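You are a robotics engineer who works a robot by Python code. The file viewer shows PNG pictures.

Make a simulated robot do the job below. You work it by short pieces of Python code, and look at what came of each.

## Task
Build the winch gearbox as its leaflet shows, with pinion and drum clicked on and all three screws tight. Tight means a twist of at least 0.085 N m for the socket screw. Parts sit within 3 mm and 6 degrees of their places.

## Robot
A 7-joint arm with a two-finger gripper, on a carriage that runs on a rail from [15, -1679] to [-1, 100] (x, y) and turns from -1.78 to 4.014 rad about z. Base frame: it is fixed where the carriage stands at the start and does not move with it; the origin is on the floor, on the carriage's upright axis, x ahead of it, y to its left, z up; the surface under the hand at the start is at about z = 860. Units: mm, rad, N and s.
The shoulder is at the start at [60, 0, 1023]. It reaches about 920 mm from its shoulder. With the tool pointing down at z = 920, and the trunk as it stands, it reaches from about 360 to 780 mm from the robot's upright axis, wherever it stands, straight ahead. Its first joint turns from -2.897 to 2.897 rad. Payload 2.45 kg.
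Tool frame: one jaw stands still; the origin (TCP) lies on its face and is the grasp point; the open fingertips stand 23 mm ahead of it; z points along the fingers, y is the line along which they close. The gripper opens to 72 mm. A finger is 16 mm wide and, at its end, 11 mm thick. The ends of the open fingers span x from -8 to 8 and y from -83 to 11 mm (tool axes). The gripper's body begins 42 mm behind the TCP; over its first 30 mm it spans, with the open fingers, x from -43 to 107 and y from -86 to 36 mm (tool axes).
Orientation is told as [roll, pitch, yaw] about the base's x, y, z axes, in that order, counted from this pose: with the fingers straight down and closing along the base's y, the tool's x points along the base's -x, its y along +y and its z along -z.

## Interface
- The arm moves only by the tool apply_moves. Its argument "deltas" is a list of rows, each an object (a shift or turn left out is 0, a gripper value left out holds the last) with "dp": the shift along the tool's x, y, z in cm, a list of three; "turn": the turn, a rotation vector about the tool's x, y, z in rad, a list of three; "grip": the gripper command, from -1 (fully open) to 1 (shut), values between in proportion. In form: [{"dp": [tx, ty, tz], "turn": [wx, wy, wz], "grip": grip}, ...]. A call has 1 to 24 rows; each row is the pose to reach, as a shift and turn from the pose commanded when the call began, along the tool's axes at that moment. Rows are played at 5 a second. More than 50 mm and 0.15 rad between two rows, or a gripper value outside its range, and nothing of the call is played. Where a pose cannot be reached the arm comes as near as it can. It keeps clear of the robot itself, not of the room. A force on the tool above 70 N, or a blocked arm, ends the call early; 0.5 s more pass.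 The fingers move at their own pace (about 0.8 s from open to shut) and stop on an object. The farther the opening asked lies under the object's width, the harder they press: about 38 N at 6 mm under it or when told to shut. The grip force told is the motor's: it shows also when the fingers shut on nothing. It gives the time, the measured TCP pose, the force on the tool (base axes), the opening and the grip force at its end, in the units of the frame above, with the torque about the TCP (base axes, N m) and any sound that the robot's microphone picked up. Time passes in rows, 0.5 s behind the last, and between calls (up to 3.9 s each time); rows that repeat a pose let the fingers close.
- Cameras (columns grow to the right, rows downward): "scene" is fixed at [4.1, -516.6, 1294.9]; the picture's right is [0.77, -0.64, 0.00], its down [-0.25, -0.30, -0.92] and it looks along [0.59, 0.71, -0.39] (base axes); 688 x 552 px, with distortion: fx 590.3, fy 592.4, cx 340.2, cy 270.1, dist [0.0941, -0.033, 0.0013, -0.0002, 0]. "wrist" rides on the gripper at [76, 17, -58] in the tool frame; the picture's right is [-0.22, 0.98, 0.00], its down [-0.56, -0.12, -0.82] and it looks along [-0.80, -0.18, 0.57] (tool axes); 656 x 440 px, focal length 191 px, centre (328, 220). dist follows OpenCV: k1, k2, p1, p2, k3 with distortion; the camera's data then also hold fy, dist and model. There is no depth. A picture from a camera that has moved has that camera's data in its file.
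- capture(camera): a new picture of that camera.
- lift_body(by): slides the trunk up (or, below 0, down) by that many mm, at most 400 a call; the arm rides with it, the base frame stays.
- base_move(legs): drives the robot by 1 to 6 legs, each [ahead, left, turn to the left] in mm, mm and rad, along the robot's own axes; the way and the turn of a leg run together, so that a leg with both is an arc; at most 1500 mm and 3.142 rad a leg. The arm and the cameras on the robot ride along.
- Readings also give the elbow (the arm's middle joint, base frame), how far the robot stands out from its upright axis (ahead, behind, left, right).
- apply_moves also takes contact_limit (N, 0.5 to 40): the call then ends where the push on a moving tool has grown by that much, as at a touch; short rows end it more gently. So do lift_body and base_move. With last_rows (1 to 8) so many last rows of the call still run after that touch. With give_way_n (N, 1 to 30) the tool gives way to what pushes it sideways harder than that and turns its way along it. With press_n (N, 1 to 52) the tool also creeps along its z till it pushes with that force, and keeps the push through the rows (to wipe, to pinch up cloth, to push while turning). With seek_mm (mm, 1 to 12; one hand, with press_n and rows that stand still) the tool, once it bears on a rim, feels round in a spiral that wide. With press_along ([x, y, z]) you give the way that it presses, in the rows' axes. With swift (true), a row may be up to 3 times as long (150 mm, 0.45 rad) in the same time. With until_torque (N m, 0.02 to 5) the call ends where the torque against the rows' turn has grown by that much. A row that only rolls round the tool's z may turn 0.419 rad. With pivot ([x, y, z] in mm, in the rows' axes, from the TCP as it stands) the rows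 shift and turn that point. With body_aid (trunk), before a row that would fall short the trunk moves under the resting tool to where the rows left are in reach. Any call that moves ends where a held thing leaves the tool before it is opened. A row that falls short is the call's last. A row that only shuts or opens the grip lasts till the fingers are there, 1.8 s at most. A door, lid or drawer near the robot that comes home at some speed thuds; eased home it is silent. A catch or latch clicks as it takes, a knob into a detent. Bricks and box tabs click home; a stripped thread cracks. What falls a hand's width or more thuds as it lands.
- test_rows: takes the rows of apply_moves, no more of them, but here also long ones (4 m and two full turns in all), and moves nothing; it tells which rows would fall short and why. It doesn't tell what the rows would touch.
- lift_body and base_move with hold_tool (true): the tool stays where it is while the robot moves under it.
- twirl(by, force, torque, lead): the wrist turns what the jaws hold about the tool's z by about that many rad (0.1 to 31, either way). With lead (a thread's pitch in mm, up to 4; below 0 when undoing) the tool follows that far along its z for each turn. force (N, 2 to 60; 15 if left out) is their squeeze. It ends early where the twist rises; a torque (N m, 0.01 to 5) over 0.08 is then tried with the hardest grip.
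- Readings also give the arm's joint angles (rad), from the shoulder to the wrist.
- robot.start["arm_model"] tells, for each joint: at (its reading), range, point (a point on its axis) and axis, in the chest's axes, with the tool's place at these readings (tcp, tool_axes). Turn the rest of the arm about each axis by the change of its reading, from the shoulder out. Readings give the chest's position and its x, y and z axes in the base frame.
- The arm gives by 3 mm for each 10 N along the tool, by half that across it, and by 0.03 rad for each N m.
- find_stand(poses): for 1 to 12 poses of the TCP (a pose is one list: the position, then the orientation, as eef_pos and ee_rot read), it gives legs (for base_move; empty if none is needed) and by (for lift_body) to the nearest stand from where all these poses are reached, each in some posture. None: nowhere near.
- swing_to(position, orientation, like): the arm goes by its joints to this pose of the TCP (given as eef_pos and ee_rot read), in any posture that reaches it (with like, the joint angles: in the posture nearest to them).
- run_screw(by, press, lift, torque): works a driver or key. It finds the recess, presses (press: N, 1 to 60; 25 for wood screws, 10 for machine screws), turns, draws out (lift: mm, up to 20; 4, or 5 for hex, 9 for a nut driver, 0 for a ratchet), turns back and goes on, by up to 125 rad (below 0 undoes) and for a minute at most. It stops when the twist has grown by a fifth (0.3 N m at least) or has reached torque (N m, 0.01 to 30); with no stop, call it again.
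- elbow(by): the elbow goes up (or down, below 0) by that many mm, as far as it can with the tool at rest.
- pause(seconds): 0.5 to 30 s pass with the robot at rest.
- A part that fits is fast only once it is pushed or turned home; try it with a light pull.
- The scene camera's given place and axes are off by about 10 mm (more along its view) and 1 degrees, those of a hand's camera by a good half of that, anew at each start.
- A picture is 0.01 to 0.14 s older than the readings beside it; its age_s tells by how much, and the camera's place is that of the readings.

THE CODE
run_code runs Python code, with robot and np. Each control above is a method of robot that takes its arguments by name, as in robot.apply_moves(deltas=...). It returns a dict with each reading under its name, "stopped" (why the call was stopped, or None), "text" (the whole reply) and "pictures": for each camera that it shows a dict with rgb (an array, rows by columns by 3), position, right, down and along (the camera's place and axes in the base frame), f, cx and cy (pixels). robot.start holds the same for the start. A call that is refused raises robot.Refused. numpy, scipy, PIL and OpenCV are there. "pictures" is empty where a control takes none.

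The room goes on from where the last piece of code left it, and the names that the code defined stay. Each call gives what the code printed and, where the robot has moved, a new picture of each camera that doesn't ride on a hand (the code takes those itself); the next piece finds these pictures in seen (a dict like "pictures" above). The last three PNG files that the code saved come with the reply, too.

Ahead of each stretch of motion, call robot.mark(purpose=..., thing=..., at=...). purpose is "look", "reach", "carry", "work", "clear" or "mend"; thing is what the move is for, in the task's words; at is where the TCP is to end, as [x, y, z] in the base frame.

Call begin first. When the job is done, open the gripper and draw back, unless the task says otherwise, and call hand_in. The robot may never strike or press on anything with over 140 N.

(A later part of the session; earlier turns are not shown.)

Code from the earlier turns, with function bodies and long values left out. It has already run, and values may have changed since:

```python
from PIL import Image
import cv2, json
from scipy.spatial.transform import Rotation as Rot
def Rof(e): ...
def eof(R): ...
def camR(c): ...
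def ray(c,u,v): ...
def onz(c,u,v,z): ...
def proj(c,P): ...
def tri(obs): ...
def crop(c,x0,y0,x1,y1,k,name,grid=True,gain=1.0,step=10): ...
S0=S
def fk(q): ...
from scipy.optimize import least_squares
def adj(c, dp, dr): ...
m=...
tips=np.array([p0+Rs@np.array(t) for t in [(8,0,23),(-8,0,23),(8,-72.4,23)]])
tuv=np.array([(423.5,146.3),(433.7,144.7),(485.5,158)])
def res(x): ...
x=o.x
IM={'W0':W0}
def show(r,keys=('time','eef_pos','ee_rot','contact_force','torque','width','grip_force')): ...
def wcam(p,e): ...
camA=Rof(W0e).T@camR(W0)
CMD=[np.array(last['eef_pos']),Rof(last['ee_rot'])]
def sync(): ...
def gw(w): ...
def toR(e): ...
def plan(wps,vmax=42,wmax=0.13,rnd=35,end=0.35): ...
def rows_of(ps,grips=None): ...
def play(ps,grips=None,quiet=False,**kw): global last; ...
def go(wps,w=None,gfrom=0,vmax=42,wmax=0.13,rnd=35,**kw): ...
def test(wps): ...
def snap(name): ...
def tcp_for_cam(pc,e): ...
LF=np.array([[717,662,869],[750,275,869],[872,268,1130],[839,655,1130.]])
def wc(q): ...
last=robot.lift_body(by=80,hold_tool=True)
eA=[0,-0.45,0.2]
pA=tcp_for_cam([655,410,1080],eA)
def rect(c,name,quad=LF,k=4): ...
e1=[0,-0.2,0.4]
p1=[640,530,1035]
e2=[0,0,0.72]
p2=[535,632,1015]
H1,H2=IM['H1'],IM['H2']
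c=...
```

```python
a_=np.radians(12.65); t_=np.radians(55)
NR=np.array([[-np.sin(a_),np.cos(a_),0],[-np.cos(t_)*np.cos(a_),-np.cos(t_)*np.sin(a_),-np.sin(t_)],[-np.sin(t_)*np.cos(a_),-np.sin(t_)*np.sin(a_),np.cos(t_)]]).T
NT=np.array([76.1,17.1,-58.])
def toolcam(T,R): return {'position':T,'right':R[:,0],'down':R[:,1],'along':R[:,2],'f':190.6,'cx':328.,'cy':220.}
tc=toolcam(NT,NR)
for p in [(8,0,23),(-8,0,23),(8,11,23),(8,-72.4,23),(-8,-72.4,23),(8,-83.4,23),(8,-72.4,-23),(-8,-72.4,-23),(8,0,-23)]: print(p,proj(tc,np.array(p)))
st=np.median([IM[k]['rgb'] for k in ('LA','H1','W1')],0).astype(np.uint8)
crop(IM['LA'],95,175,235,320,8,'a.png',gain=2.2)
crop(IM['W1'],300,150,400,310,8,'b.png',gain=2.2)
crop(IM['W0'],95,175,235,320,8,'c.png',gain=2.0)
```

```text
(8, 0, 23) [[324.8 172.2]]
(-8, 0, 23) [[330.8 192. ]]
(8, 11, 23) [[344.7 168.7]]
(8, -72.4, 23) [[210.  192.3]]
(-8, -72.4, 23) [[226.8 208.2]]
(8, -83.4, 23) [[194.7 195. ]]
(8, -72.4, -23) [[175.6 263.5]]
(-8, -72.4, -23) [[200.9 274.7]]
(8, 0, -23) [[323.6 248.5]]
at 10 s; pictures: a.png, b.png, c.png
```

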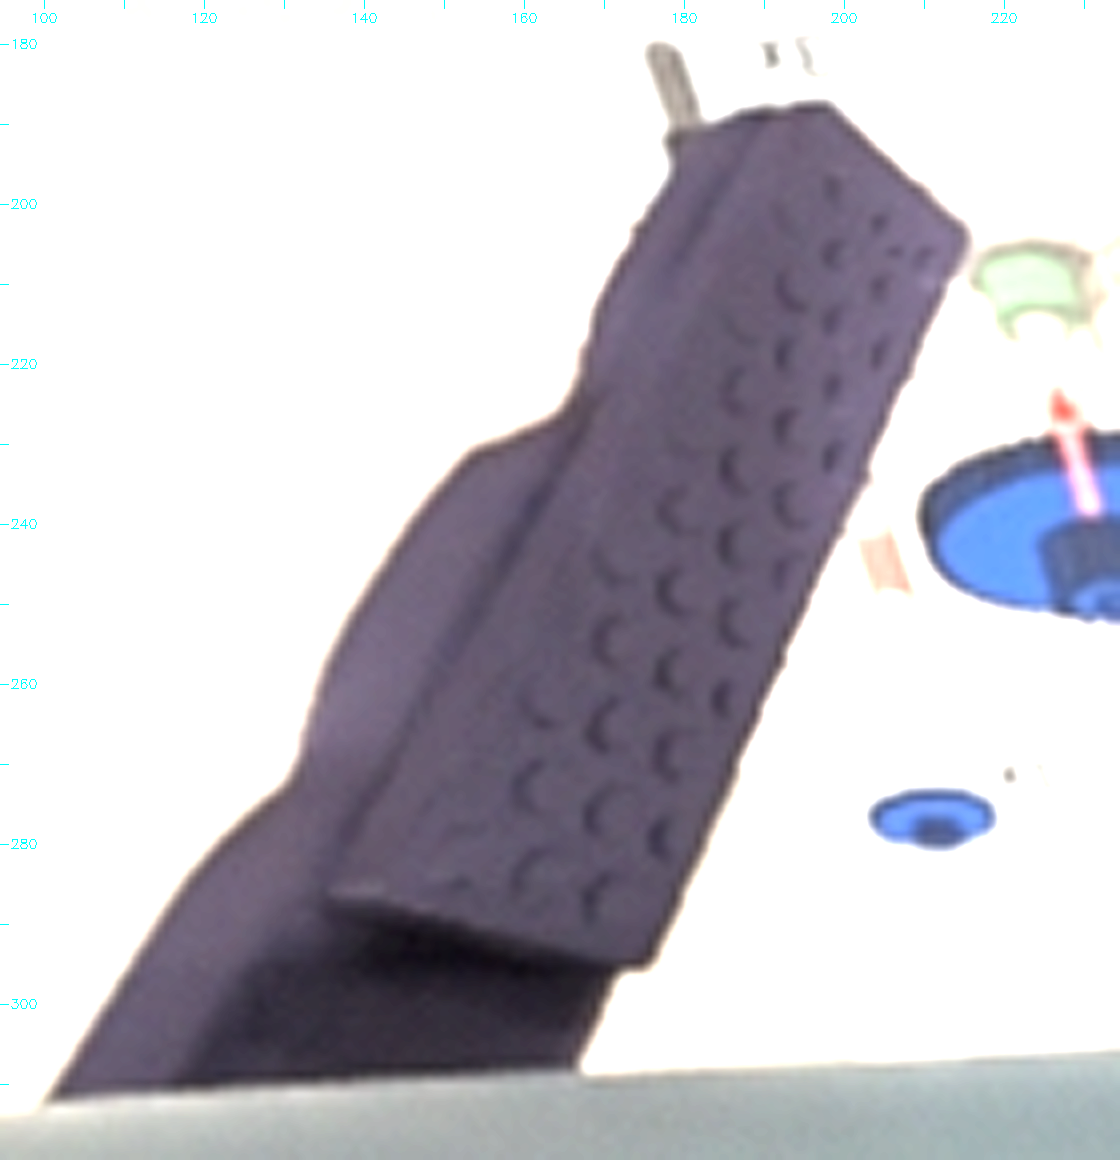

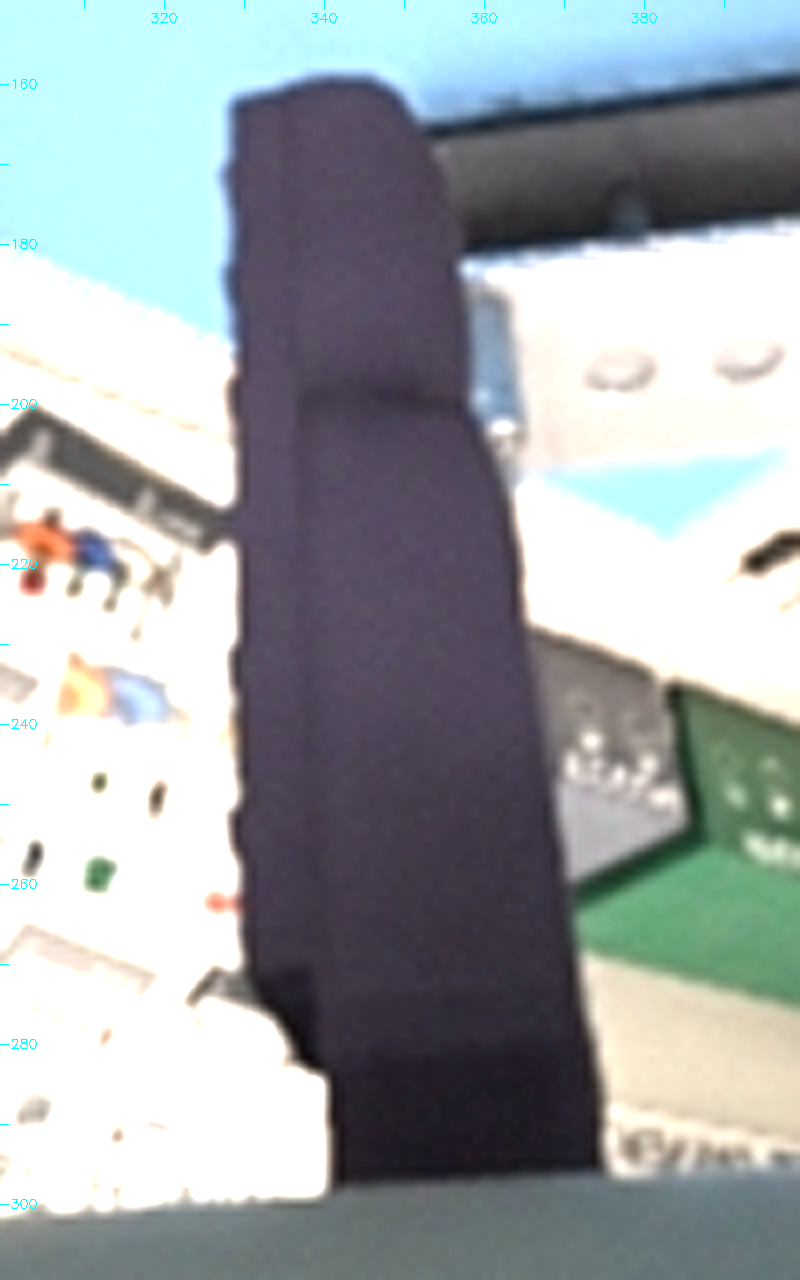

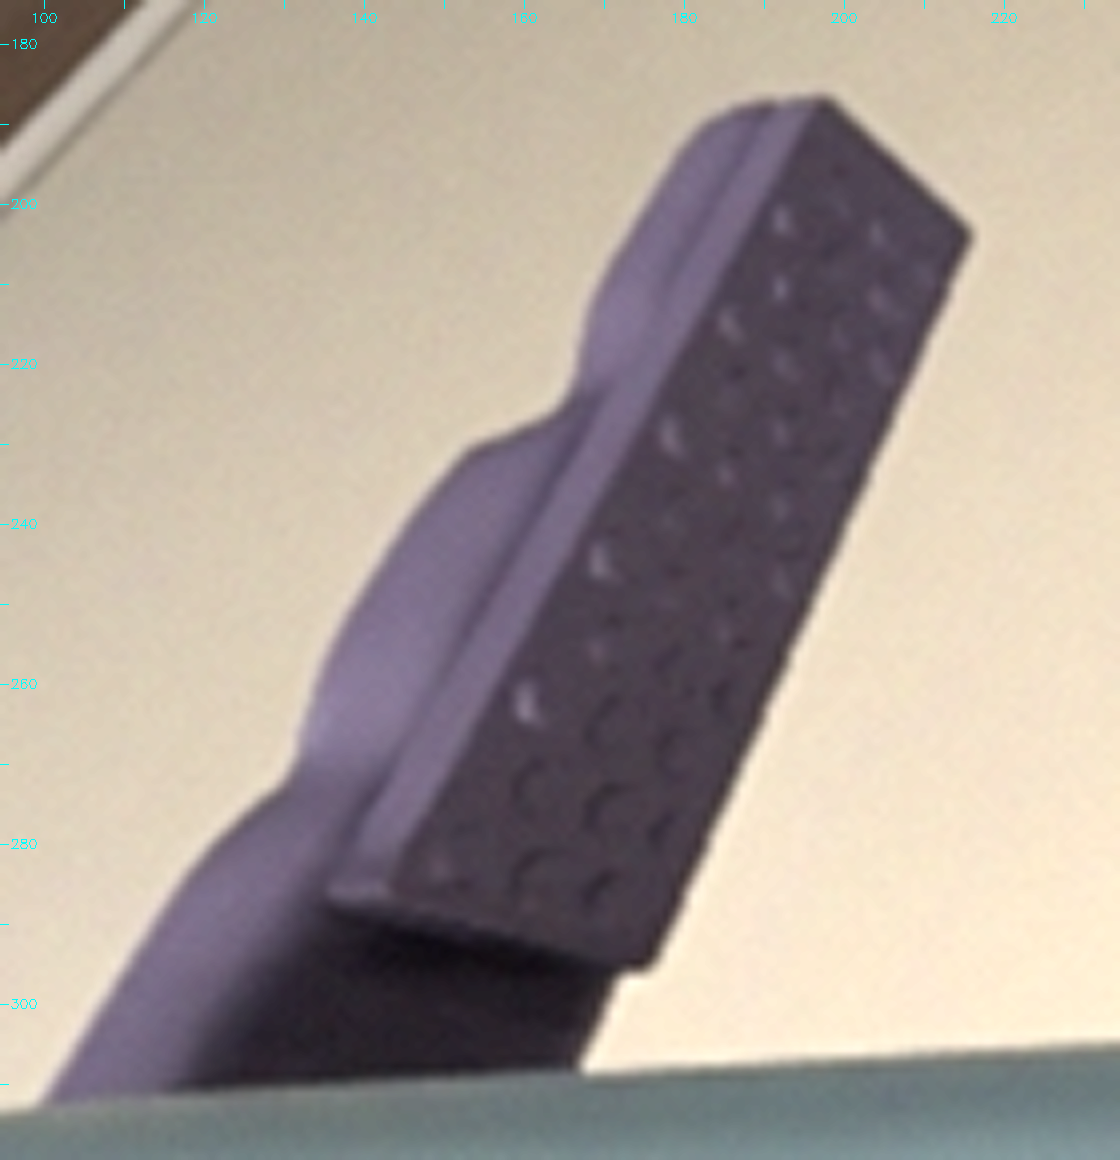

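```python
IM['W0']['tcp']=np.array(robot.start['eef_pos']);IM['W0']['rot']=np.array(robot.start['ee_rot'])
def toolpose(c):
    # mean of the two noisy readings
    R1=Rof(c['rot']); R2=camR(c)@NR.T; R=Rot.from_matrix([R1,R2]).mean().as_matrix()
    return (c['tcp']+np.array(c['position'])-R@NT)/2,R
OBS={}
def ob(name,sig=0.5,**kw):
    for im,uv in kw.items(): OBS[(name,im)]=(uv[0],uv[1],sig)
for k,(a,b) in m.items(): ob(k,S=a,W0=b)
ob('post1',H2=(469.7,149.2),W1=(434,205.5),S=(151.5,188)); ob('post2',H2=(195,156.5),S=(221,195)); ob('post3',H2=(256.3,221),H1=(450,115.3),S=(232.5,186.5))
ob('mot',H2=(245.3,164.5),H1=(432.8,23.8),S=(227,207.5))
ob('h3',H2=(382,121),W1=(410,192.3),S=(173,211.5)); ob('h2',H2=(333.7,132.3),W1=(393.3,193.7),S=(191,212)); ob('h1',H2=(289.5,143),W1=(377,195.3),S=(209,213))
ob('cNR',1,H2=(164,66.5),S=(243,245)); ob('cFR',1,H1=(374.3,99.5),S=(259,225)); ob('cNL',1,W1=(440.5,154.5),S=(131,240))
ob('lBL',1,H1=(424.5,133.5),H2=(304,212.5),S=(253.5,216))
ob('rTR',1,LA=(145.5,48.5),H1=(91,171),W1=(231,196),W0=(542,175),S=(376,223)); ob('rTL',1,LA=(325.5,33),H1=(215,178),H2=(70,212),W1=(278,213),W0=(609,166),S=(336.5,209.5))
ob('rBR',1,H1=(88,105),W1=(240,175),W0=(535,147),S=(364,254)); ob('rBL',1,H1=(214,118),H2=(93,159),W1=(283,192),W0=(601,136),S=(324,239))
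ob('lTL',1,LA=(591.5,270),S=(298.5,99.5))
ob('s2',W1=(207,101.8)); ob('s1',W1=(254.5,127)); ob('bu',W1=(198,43)); ob('p1',W1=(225.5,144.5)); ob('p2',W1=(204.5,135.5)); ob('p3',W1=(182.5,126)); ob('b1',W1=(297,125.5),S=(261,270))
FING=[('mt+',72.4,197.7,186.2),('mt-',72.4,216.2,203.8),('mu+',72.4,143,285.7),('mu-',72.4,175.7,295.7),('ft+',0,328.3,161.7),('fu+',0,330.3,271)]
CAL={'w':np.zeros(6),'s':np.r_[x[0:3],x[3:6]],'pose':{},'P':{},'f':np.array([7.5,23,-25,0])}
def mount(w=None):
    w=CAL['w'] if w is None else w
    return NT+NR@w[:3], NR@Rot.from_rotvec(w[3:]).as_matrix()
def cam_at(p,R,w=None):
    T,M=mount(w); return toolcam(p+R@T,R@M)
def cam(name,w=None,d=None,s=None):
    if name=='S': s=CAL['s'] if s is None else s; return adj(S0,s[:3],s[3:])
    c=IM[name]
    if 'tp' not in c: c['tp']=toolpose(c)
    p,R=c['tp']; d=CAL['pose'].get(name,np.zeros(6)) if d is None else d
    o=cam_at(p+d[:3],Rot.from_rotvec(d[3:]).as_matrix()@R,w); o['rgb']=c['rgb']; return o
EXTRA=[]
def ba(usef=1.0,verbose=True):
    from scipy.sparse import lil_matrix
    ims=sorted({i for _,i in OBS if i!='S'}); cnt={}
    for n,i in OBS: cnt.setdefault(n,[]).append(i)
    nm=[n for n in cnt if len(cnt[n])>=2]; ix={n:i for i,n in enumerate(nm)}
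    P0=np.array([CAL['P'][n] if n in CAL['P'] else tri([(cam(i),*OBS[(n,i)][:2]) for i in cnt[n]])[0] for n in nm])
    by={i:[n for n in nm if (n,i) in OBS] for i in ims+['S']}
    uv={i:np.array([OBS[(n,i)] for n in by[i]]).reshape(-1,3) for i in by}; id_={i:[ix[n] for n in by[i]] for i in by}
    n0=16+6*len(ims)
    def res(x,det=False):
        w,s,f=x[:6],x[6:12],x[12:16];D=x[16:n0].reshape(-1,6);P=x[n0:].reshape(-1,3); r=[];dd={}
        for j,i in enumerate(ims+['S']):
            if not by[i]: continue
            c=cam(i,w,D[j] if i!='S' else None,s); e=proj(c,P[id_[i]])-uv[i][:,:2]; dd[i]=e; r.append((e/uv[i][:,2:]).ravel())
        r+= [(D[:,:3]/0.6).ravel(),(D[:,3:]/0.0013).ravel(),w[:3]/8,w[3:]/0.01,s[:3]/12,s[3:]/0.015,(f-[7.5,23,-25,0])/[0.7,0.3,10,0.25]]
        tcam=toolcam(*mount(w)); e=[]
        for k,wd,u,v in FING:
            p=np.array([f[0]*(1 if k[2]=='+' else -1),(-wd-f[3]) if k[0]=='m' else f[3],f[1] if k[1]=='t' else f[2]]); e.append(proj(tcam,p)[0]-[u,v])
        dd['F']=np.array(e); r.append(np.array(e).ravel()/0.35*usef)
        r.append(((proj(cam('S',s=s),tips)-tuv)/1.5).ravel())
        g=lambda n:P[ix[n]]
        for fn in EXTRA: r.append(np.atleast_1d(fn(g)))
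        return dd if det else np.concatenate(r)
    x0=np.r_[CAL['w'],CAL['s'],CAL['f'],np.concatenate([CAL['pose'].get(i,np.zeros(6)) for i in ims]),P0.ravel()]
    sc=np.r_[[1,1,1,.002,.002,.002]*2,[1]*4,[1,1,1,.002,.002,.002]*len(ims),np.ones(P0.size)]
    o=least_squares(res,x0,x_scale=sc,loss='soft_l1',f_scale=1.5,max_nfev=30); xx=o.x
    CAL['w'],CAL['s'],CAL['f']=xx[:6],xx[6:12],xx[12:16]
    for j,i in enumerate(ims): CAL['pose'][i]=xx[16+6*j:22+6*j]
    for n in nm: CAL['P'][n]=xx[n0+3*ix[n]:n0+3*ix[n]+3]
    C=np.linalg.inv(o.jac.T@o.jac); sd=np.sqrt(np.diag(C)); CAL['sd']={n:sd[n0+3*ix[n]:n0+3*ix[n]+3] for n in nm}
    dd=res(xx,True)
    if verbose:
      with np.printoptions(precision=2):
        print('cost',o.cost,'n',len(o.fun)-len(xx)); print('w',xx[:3],xx[3:6]*1e3,'sd',sd[:3],sd[3:6]*1e3,'T',mount()[0]); print('s',xx[6:9],xx[9:12]*1e3,'f',xx[12:16])
        for i in dd:
            bad=[(by[i][j],dd[i][j].round(1).tolist()) for j in range(len(dd[i])) if i!='F' and np.linalg.norm(dd[i][j])>2.5*uv[i][j,2]]
            print(i,'rms %.2f'%np.sqrt((dd[i]**2).mean()),CAL['pose'][i]*[1,1,1,1e3,1e3,1e3] if i in CAL['pose'] else '',bad[:8])
        print(dd['F'].T)
EXTRA=[lambda g:[(g('p1')[2]-g('p3')[2])/.2,(g('p1')[2]-g('p2')[2])/.2,(g('s1')[2]-g('s2')[2])/.3,(g('sc1')[2]-g('sc2')[2])/.5,(g('k1')[2]-g('k2')[2])/.3,
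  (g('post1')[2]-g('post2')[2])/.1,(g('post1')[2]-g('post3')[2])/.1,(g('h1')[2]-g('h2')[2])/.1,(g('h1')[2]-g('h3')[2])/.1,(g('cNR')[2]-g('cFR')[2])/.1,(g('cNR')[2]-g('cNL')[2])/.1]]
ba()
for n,p in CAL['P'].items(): print(n,p,CAL['sd'][n])
```

```text
cost 31.68706337374423 n 113
w [-1.74  2.53 12.55] [3.18 3.65 2.61] sd [0.39 0.41 1.18] [2.13 1.63 1.23] T [ 65.03  12.83 -52.87]
s [-2.07  7.61 15.22] [12.95 -0.83 -1.88] f [  7.44  22.91 -31.1    0.68]
H1 rms 0.26 [ 0.4  -0.34  0.05 -0.29 -0.37  0.35] []
H2 rms 0.12 [-0.15  0.18 -0.27  0.02  0.06 -0.01] []
LA rms 0.22 [-0.53  0.13 -0.28  0.14  0.27 -0.06] []
W0 rms 0.37 [-0.04  0.47  0.49  0.66 -0.02 -0.23] []
W1 rms 0.66 [ 0.06 -0.1   0.26  0.07 -0.29 -0.54] [('rTR', [-0.2, 2.9])]
S rms 0.34  []
F rms 0.32  []
[[-0.11 -0.04  0.04  0.25  0.43 -0.48]
 [ 0.06 -0.44  0.63  0.05  0.09 -0.35]]
or [537.2 -23.5 885.9] [1.5 1.1 1.9]
ls [ 596.9 -170.1  946.1] [1.8 1.1 1.7]
drum [ 526.4 -123.5  878.3] [1.5 1.  2. ]
k2 [ 471.2 -167.6  884.6] [1.2 1.  1.8]
k1 [520.5  47.5 884.6] [1.4 1.2 1.8]
b3 [ 535.  -200.8  873.4] [1.5 1.2 2.1]
b2 [825.5 -81.4 871.6] [4.3 1.8 2.8]
st [ 711.  -187.4  875.3] [2.8 1.4 2.3]
s2 [556.7 226.6 930.9] [1.2 0.8 1.2]
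s1 [556.7 299.8 931. ] [1.2 0.9 1.2]
bu [510.  193.4 877. ] [1.2 0.8 1.4]
p1 [668.8 255.6 875.1] [1.5 1.  1.3]
p2 [668.8 215.6 875.1] [1.5 1.  1.4]
p3 [669.8 176.  875.1] [1.5 0.9 1.4]
sc1 [657.2  54.8 886.1] [2.1 1.5 1.9]
sc2 [679.1 -36.9 886.1] [2.3 1.3 1.9]
sc3 [619.2 367.2 880.2] [2.4 3.6 2.6]
post1 [497.  708.  966.3] [1.2 1.1 1.2]
post2 [582.  562.1 966.4] [1.3 0.6 1.2]
post3 [635.5 610.4 966.4] [1.4 0.7 1.2]
mot [608.  587.7 930.1] [1.3 0.6 1.4]
h3 [525.  674.9 916.1] [1.3 1.  1.5]
h2 [551.6 645.7 916.1] [1.4 0.8 1.5]
h1 [578.6 616.4 916.1] [1.4 0.7 1.5]
cNR [591.6 505.9 870.9] [1.6 1.1 1.9]
cFR [691.  596.8 870.9] [2.  1.5 1.9]
cNL [429.2 680.1 870.9] [2.1 3.6 1.9]
lBL [731.4 690.  862.5] [3.  2.4 2.9]
rTR [772.6 301.3 933.3] [1.5 1.1 1.4]
rTL [771.9 421.5 932.7] [1.5 0.7 1.3]
rBR [739.9 301.7 875.4] [1.5 1.2 1.5]
rBL [737.8 421.1 875.4] [1.6 0.9 1.5]
lTL [ 876.8  689.6 1124.2] [ 7.3 10.   1.8]
b1 [548.5 369.6 869.2] [1.5 1.3 1.7]
at 10 s; pictures: none, as the robot has not moved
```

```python
from scipy.ndimage import map_coordinates, gaussian_filter
from scipy.optimize import minimize
def C_(c): return cam(c) if isinstance(c,str) else c
def samp(img,uv): 
    return np.stack([map_coordinates(img[...,k],[uv[:,1],uv[:,0]],order=1,mode='nearest') for k in range(3)],1)
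def ortho(c,xy,z,half=16,k=16,circles=(),gain=1.0,label=''):
    c=C_(c); n=int(2*half*k); g=(np.arange(n)+.5)/k-half; X,Y=np.meshgrid(xy[0]+g,xy[1]-g)
    uv=proj(c,np.c_[X.ravel(),Y.ravel(),np.full(X.size,z)]).astype(np.float32)
    a=cv2.remap(c['rgb'],uv[:,0].reshape(n,n),uv[:,1].reshape(n,n),cv2.INTER_CUBIC)
    a=(255*np.clip(a/255.*gain,0,1)).astype(np.uint8).copy()
    px=lambda x,y:(int(((x-xy[0])+half)*k),int((half-(y-xy[1]))*k))
    for v in range(int(xy[0]-half)+1,int(xy[0]+half)+1):
        p=px(v,0)[0]; cv2.line(a,(p,0),(p,10 if v%5==0 else 4),(0,255,255),1)
        if v%10==0: cv2.putText(a,str(v),(p-14,24),0,.45,(0,255,255),1)
    for v in range(int(xy[1]-half)+1,int(xy[1]+half)+1):
        p=px(0,v)[1]; cv2.line(a,(0,p),(10 if v%5==0 else 4,p),(0,255,255),1)
        if v%10==0: cv2.putText(a,str(v),(12,p+4),0,.45,(0,255,255),1)
    for cc in circles:
        cx,cy,r=cc[:3]; zc=cc[3] if len(cc)>3 else z
        o=np.array(c['position']); s=(z-o[2])/(zc-o[2]); cx,cy,r=o[0]+(cx-o[0])*s,o[1]+(cy-o[1])*s,r*s
        col=(255,0,255) if len(cc)==3 else (0,255,0)
        for t in np.linspace(0,2*np.pi,40,endpoint=False): cv2.circle(a,px(cx+r*np.cos(t),cy+r*np.sin(t)),1,col,-1)
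        cv2.drawMarker(a,px(cx,cy),col,cv2.MARKER_CROSS,8,1)
    cv2.putText(a,label,(40,n-8),0,.5,(255,255,0),1)
    return a
def tile(ims,name,cols=3):
    h=max(i.shape[0] for i in ims);w=max(i.shape[1] for i in ims);rows=(len(ims)+cols-1)//cols
    A=np.zeros((rows*h,min(cols,len(ims))*w,3),np.uint8)
    for j,i in enumerate(ims): A[j//cols*h:j//cols*h+i.shape[0],j%cols*w:j%cols*w+i.shape[1]]=i
    Image.fromarray(A).save(name)
def fitc(c,xy,z,r,dr=0.0,rng=2.0,arc=None,sign=0):
    """circle at height z with the strongest radial edge. arc: (mid, half) rad, measured from the direction away from the camera"""
    c=C_(c); img=gaussian_filter(np.sqrt(c['rgb'].astype(float)),(0.5,0.5,0))
    a0=np.arctan2(xy[1]-c['position'][1],xy[0]-c['position'][0])
    t=a0+(np.linspace(-np.pi,np.pi,90,endpoint=False) if arc is None else arc[0]+np.linspace(-arc[1],arc[1],70)); U=np.c_[np.cos(t),np.sin(t)]
    h=0.7*np.linalg.norm(np.r_[xy[:2],z]-c['position'])/c['f']*0.8
    def sc(v):
        f=lambda rr:samp(img,proj(c,np.c_[v[:2]+rr*U,np.full(len(t),z)]))
        d=f(v[2]+h)-f(v[2]-h)
        e=np.linalg.norm(d,axis=1) if sign==0 else np.maximum(sign*d.sum(1),0)
        return -np.mean(np.sqrt(e+0.05))
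    st=max(0.4,rng/7); G=np.arange(-rng,rng+.01,st)
    best=min(((sc(np.array([xy[0]+i,xy[1]+j,r+q])),i,j,q) for i in G for j in G for q in (np.arange(-dr,dr+.01,0.4) if dr else [0])))
    v=np.array([xy[0]+best[1],xy[1]+best[2],r+best[3]])
    if dr: v=minimize(sc,v,method='Nelder-Mead',options={'initial_simplex':v+np.r_[np.zeros((1,3)),np.eye(3)*.2],'xatol':.01}).x
    else: v[:2]=minimize(lambda u:sc(np.r_[u,r]),v[:2],method='Nelder-Mead',options={'initial_simplex':v[:2]+np.r_[np.zeros((1,2)),np.eye(2)*.2],'xatol':.01}).x
    return v
np.set_printoptions(precision=2,suppress=True)
PP=CAL['P']; ims=[]
for n,im,r in (('post1','H2',7),('post2','H2',7),('post3','H2',7),('post3','H1',7),('h1','H2',10),('h2','H2',10),('h3','H2',10),('mot','H1',2.5),('mot','H2',2.5)):
    v=fitc(im,PP[n],PP[n][2],r,dr=1.2 if r>3 else .4,rng=1.2); print(n,im,v); ims.append(ortho(im,v,PP[n][2],14,14,[v],label=n))
tile(ims,'a.png')
print('key',tri([(cam('S'),447,255),(cam('W0'),436,178.5),(cam('W1'),85,134)]),tri([(cam('S'),487,267),(cam('W0'),398,184),(cam('W1'),10,108)]))
```

```text
post1 H2 [497.21 708.73   7.08]
post2 H2 [582.64 561.89   6.94]
post3 H2 [635.9  610.66   7.11]
post3 H1 [635.33 610.48   7.06]
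h1 H2 [579.11 617.01  11.4 ]
h2 H2 [552.3  646.11  11.53]
h3 H2 [525.76 675.14  11.49]
mot H1 [608.03 588.24   2.41]
mot H2 [607.62 588.52   1.98]
key (array([710.51,  66.87, 949.23]), [[-0.1, -0.8], [-0.7, -0.8], [0.5, 0.7]]) (array([709.48, -10.49, 951.56]), [[-0.7, -0.2], [-0.6, 0.1], [0.5, 0.4]])
at 10 s; pictures: a.png
```

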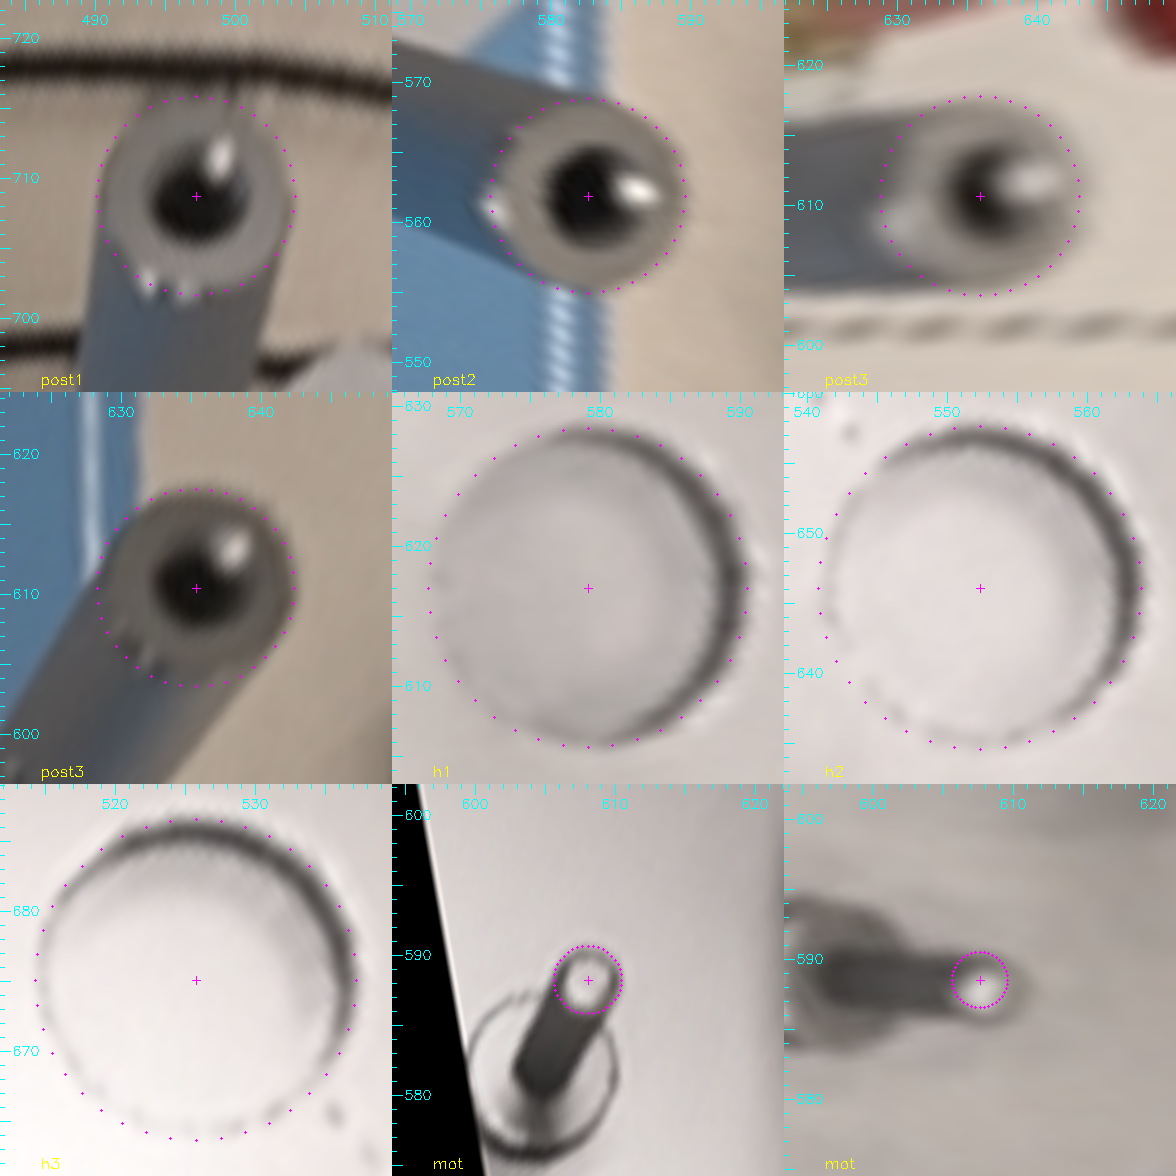

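```python
def Yv(yaw): return np.array([-np.sin(yaw),np.cos(yaw),0])
def Xv(yaw): return np.array([-np.cos(yaw),-np.sin(yaw),0])
yaw=-0.84; p2=np.array([582.6,561.9,0]); T=p2+Yv(yaw)*9
robot.mark(purpose='reach',thing='gearbox housing (near post)',at=[T[0],T[1],945])
test([([T[0],T[1],1003],[0,0,yaw]),([T[0],T[1],945],[0,0,yaw])])
go([([T[0],T[1],1003],[0,0,yaw])],w=22,wmax=0.145)
c=snap('H3'); crop(c,0,0,656,440,2,'a.png',step=20)
ims=[]
for n,r in (('post2',7),('post3',7),('mot',2.5)):
    v=fitc('H3',PP[n],PP[n][2],r,rng=2.5); print(n,v); ims.append(ortho('H3',v,PP[n][2],14,14,[v],label=n))
tile(ims,'b.png')
```

```text
every row is in reach
time=13.5  eef_pos=[590.5, 568.4, 1004.6]  ee_rot=[0.002, 0.002, -0.839]  contact_force=[-0.4, 0.3, 0.3]  torque=[0.02, -0.01, 0.0]  width=21.4  grip_force=0.0 | stopped: None
   > joints allow a turn about the tool's z of: [2.618, -4.189]
   cmd [ 589.3   567.91 1003.  ] meas-cmd [1.2  0.49 1.6 ]
post2 [582.31 560.41   7.  ]
post3 [636.23 609.56   7.  ]
mot [607.97 586.36   2.5 ]
at 13 s; pictures: scene, a.png, b.png
```

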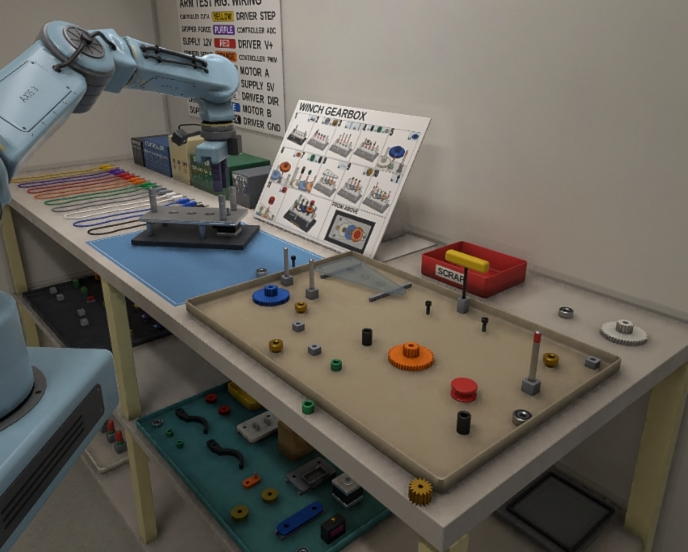

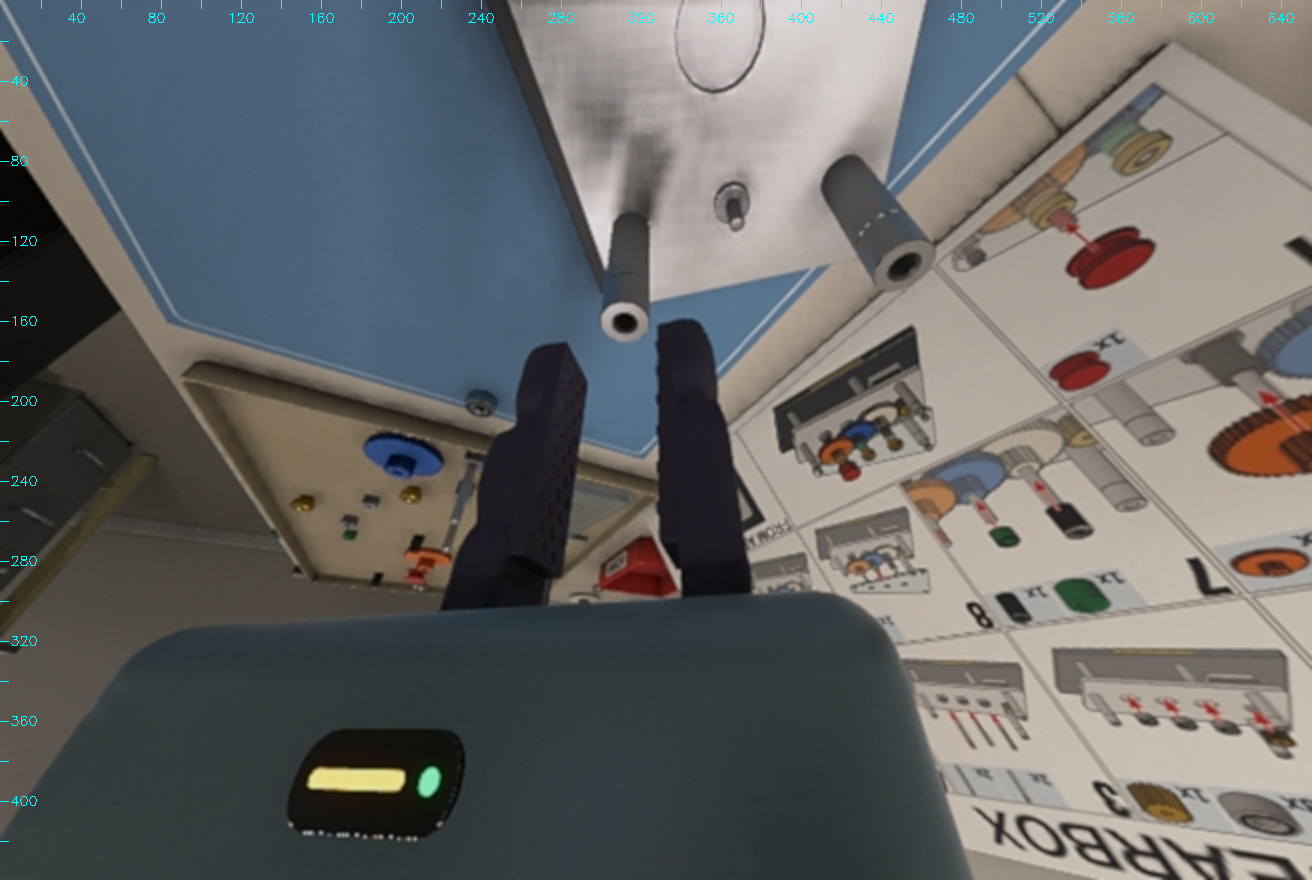

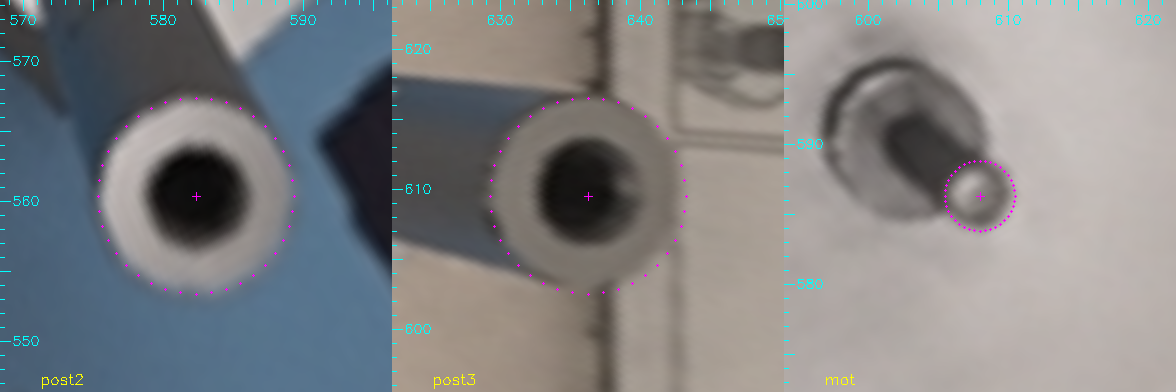

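```python
def addc(n,im,z=None,r=7,dr=0.6,rng=2.0,xy=None,sig=0.25,**kw):
    z=CAL['P'][n][2] if z is None else z; xy=CAL['P'][n][:2] if xy is None else np.array(xy,float)
    v=fitc(im,xy,z,r,dr=dr,rng=rng,**kw); uv=proj(cam(im),np.r_[v[:2],z])[0]; OBS[(n,im)]=(uv[0],uv[1],sig)
    print(n,im,v); return ortho(im,v,z,max(12,r+4),int(196/max(12,r+4)),[v],label=n+' '+im)
for n,im in (('post1','H2'),('post2','H2'),('post3','H2'),('post3','H1'),('post2','H3'),('post3','H3')): addc(n,im)
for n in ('h1','h2','h3'): addc(n,'H2',r=11.45,dr=0,sig=0.35)
for im in ('H1','H3'): addc('mot',im,r=2.5,dr=0,sig=0.35)
i1=addc('h1','H3',r=11.4,dr=0.4,arc=(0,1.9),sig=0.7)
ob('b1',H3=(240.3,203)); ob('lBL',1,H3=(583.5,21.5))
EXTRA.append(lambda g:[(np.linalg.norm(g('h1')-g('h2'))-40)/.2,(np.linalg.norm(g('h3')-g('h2'))-40)/.2,*((g('mot')[:2]-g('h1')[:2]-(g('h1')[:2]-g('h3')[:2])/2)/.2)])
crop(IM['H3'],235,155,345,305,8,'a.png',gain=2.2); tile([i1],'b.png')
ba()
for n in ('post1','post2','post3','mot','h1','h2','h3','b1'): print(n,PP[n],CAL['sd'][n])
```

```text
post1 H2 [497.21 708.72   7.09]
post2 H2 [582.64 561.89   6.94]
post3 H2 [635.9  610.67   7.12]
post3 H1 [635.33 610.48   7.06]
post2 H3 [582.23 560.51   6.75]
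post3 H3 [636.2  609.7    6.84]
h1 H2 [579.09 617.02  11.45]
h2 H2 [552.34 646.13  11.45]
h3 H2 [525.76 675.16  11.45]
mot H1 [608.02 588.19   2.5 ]
mot H3 [607.97 586.36   2.5 ]
h1 H3 [579.82 616.5   11.5 ]
cost 39.100050835139484 n 129
w [-1.6   2.53 12.18] [2.48 3.45 2.66] sd [0.27 0.35 0.64] [1.81 1.5  1.17] T [ 65.3   13.04 -53.09]
s [-2.24  8.11 15.49] [13.75 -0.59 -2.73] f [  7.47  22.91 -31.29   0.83]
H1 rms 0.31 [ 0.21 -0.39  0.51 -0.12 -0.07  0.47] []
H2 rms 0.20 [-0.12  0.08 -0.17  0.07 -0.02  0.01] []
H3 rms 0.17 [-0.03  0.27 -0.75 -0.06 -0.02 -0.08] []
LA rms 0.18 [-0.47  0.   -0.18  0.04  0.24 -0.09] []
W0 rms 0.35 [ 0.    0.42  0.47  0.6  -0.09 -0.16] []
W1 rms 0.65 [ 0.17 -0.11  0.27  0.07 -0.44 -0.7 ] [('rTR', [-0.2, 2.8])]
S rms 0.39  []
F rms 0.32  []
[[-0.14 -0.05  0.06  0.29  0.44 -0.48]
 [ 0.06 -0.45  0.64  0.03  0.07 -0.3 ]]
post1 [496.9  708.07 967.2 ] [0.63 0.75 0.72]
post2 [581.83 561.98 967.2 ] [0.53 0.45 0.72]
post3 [634.88 610.47 967.2 ] [0.62 0.46 0.72]
mot [607.13 587.59 931.76] [0.57 0.45 0.83]
h1 [579.93 617.01 915.44] [0.57 0.47 0.95]
h2 [552.7  646.32 915.45] [0.66 0.57 0.95]
h3 [525.73 675.8  915.45] [0.67 0.6  0.95]
b1 [549.13 369.96 869.  ] [0.77 0.88 1.01]
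at 13 s; pictures: a.png, b.png
```

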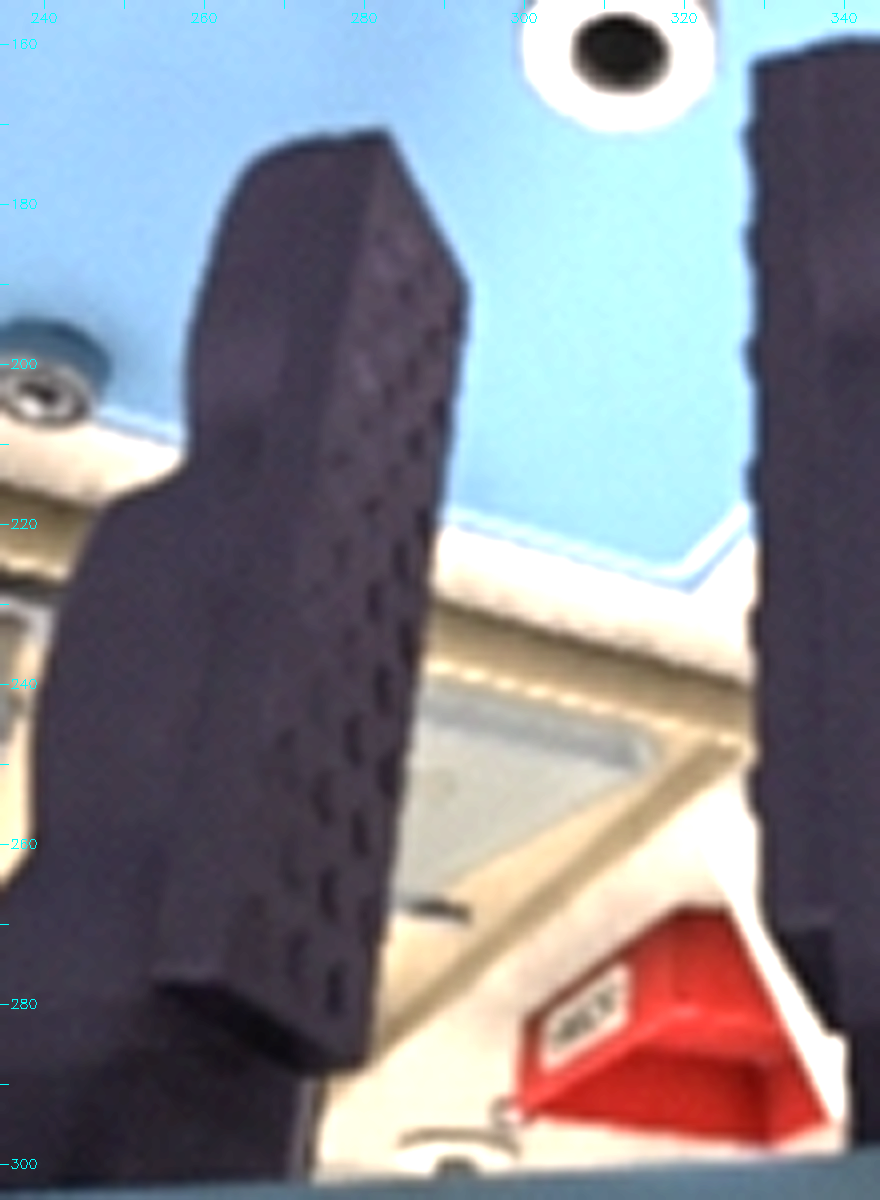

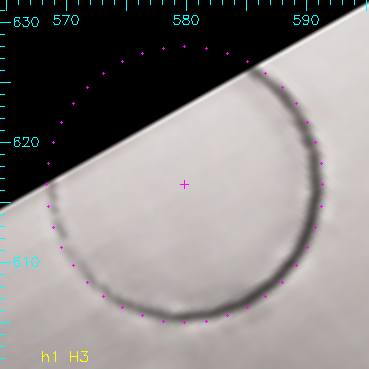

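```python
FING+=[('mt+',21.4,282.7,170.2),('mt-',21.4,293,189.7),('mu-',21.4,280.7,287.7),('mu+',21.4,263,276.5)]
ba(verbose=False); print(mount()[0],CAL['f'])
def tpose(name):
    c=IM[name]; cam(name); p,R=c['tp']; d=CAL['pose'].get(name,np.zeros(6)); return p+d[:3],Rot.from_rotvec(d[3:]).as_matrix()@R
p,R=tpose('H3'); print('post in tool',R.T@(PP['post2']-p),'pose-cmd',p-CMD[0])
off=p-CMD[0]
T=PP['post2']+Yv(yaw)*8.6-off; T[2]=946
go([(T,None)],vmax=25)
print('t',last['time'])
T2=T-Yv(yaw)*1.6
play([(T2,CMD[1]),(T2,CMD[1]),(T2,CMD[1])],[1,1,1])
c=snap('H4'); crop(c,0,0,656,440,2,'a.png',step=20)
```

```text
[ 65.82  13.43 -53.68] [  7.41  22.94 -31.73   1.13]
post in tool [ 0.55 -9.97 35.23] pose-cmd [-0.08  0.62  0.13]
time=14.8  eef_pos=[588.1, 567.2, 946.6]  ee_rot=[0.002, 0.001, -0.838]  contact_force=[0.2, -0.4, -0.1]  torque=[0.0, -0.01, 0.01]  width=21.4  grip_force=0.0 | stopped: None
   > joints allow a turn about the tool's z of: [2.618, -4.189]
   cmd [587.93 567.46 946.  ] meas-cmd [ 0.17 -0.26  0.6 ]
t 14.8
time=15.4  eef_pos=[588.3, 567.1, 946.9]  ee_rot=[0.001, 0.001, -0.838]  contact_force=[-1.1, -0.3, 0.6]  torque=[0.04, -0.05, -0.02]  width=13.9  grip_force=37.6 | stopped: None
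   > mean force: [-1.03, -0.86, 0.01]
   > joints allow a turn about the tool's z of: [2.618, -4.189]
   cmd [586.74 566.39 946.  ] meas-cmd [1.56 0.71 0.9 ]
at 15 s; pictures: scene, a.png
```

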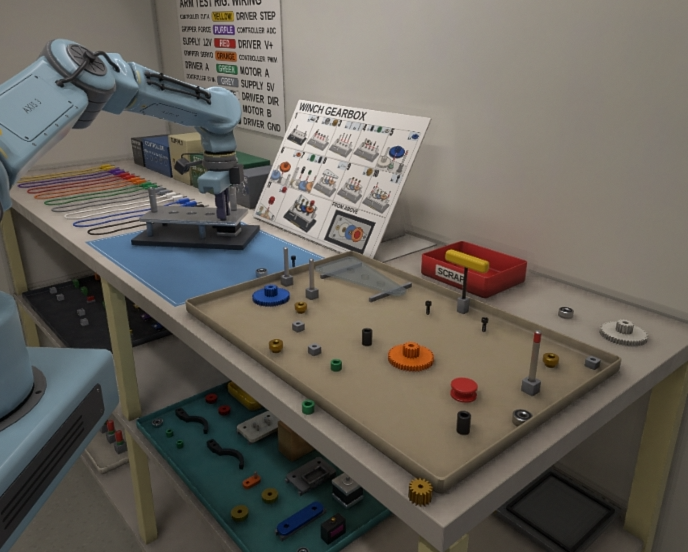

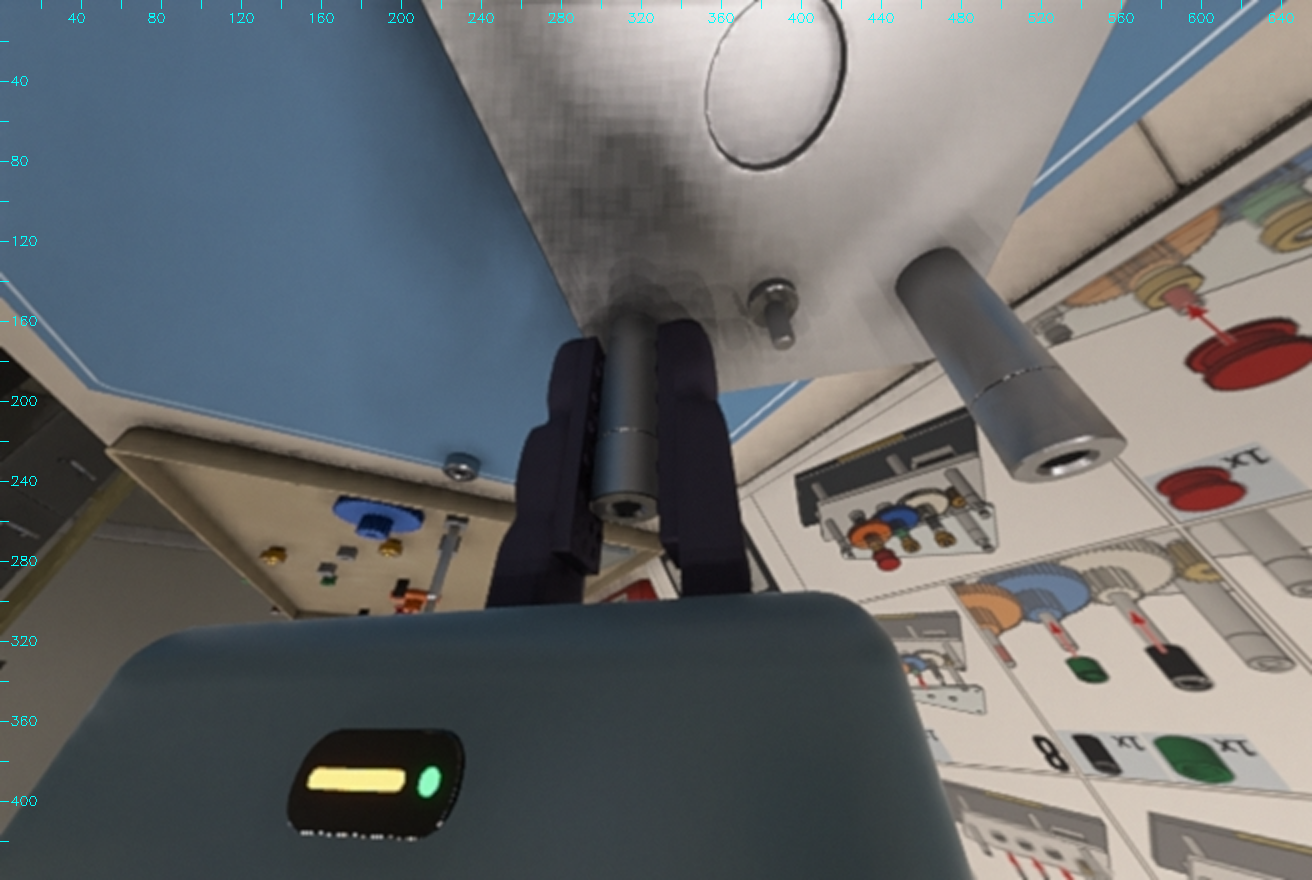

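```python
start=CMD[0].copy(); D=np.array([-46.7,-34.7,0])
robot.mark(purpose='work',thing='gearbox housing (slide it within reach)',at=(start+D).tolist())
f=0.75
go([(start+D*f,[0,0,yaw-0.175*f])],vmax=5,contact_limit=35)
c=snap('H5'); crop(c,0,0,656,440,2,'a.png',step=20)
```

```text
time=17.9  eef_pos=[554.4, 542.1, 947.5]  ee_rot=[0.002, 0.001, -0.968]  contact_force=[8.4, 3.7, -0.6]  torque=[0.05, -0.1, -0.12]  width=13.9  grip_force=37.4 | stopped: None
   > joints allow a turn about the tool's z of: [3.142, -4.538]
   cmd [551.71 540.37 946.  ] meas-cmd [2.69 1.73 1.5 ]
at 18 s; pictures: scene, a.png
```

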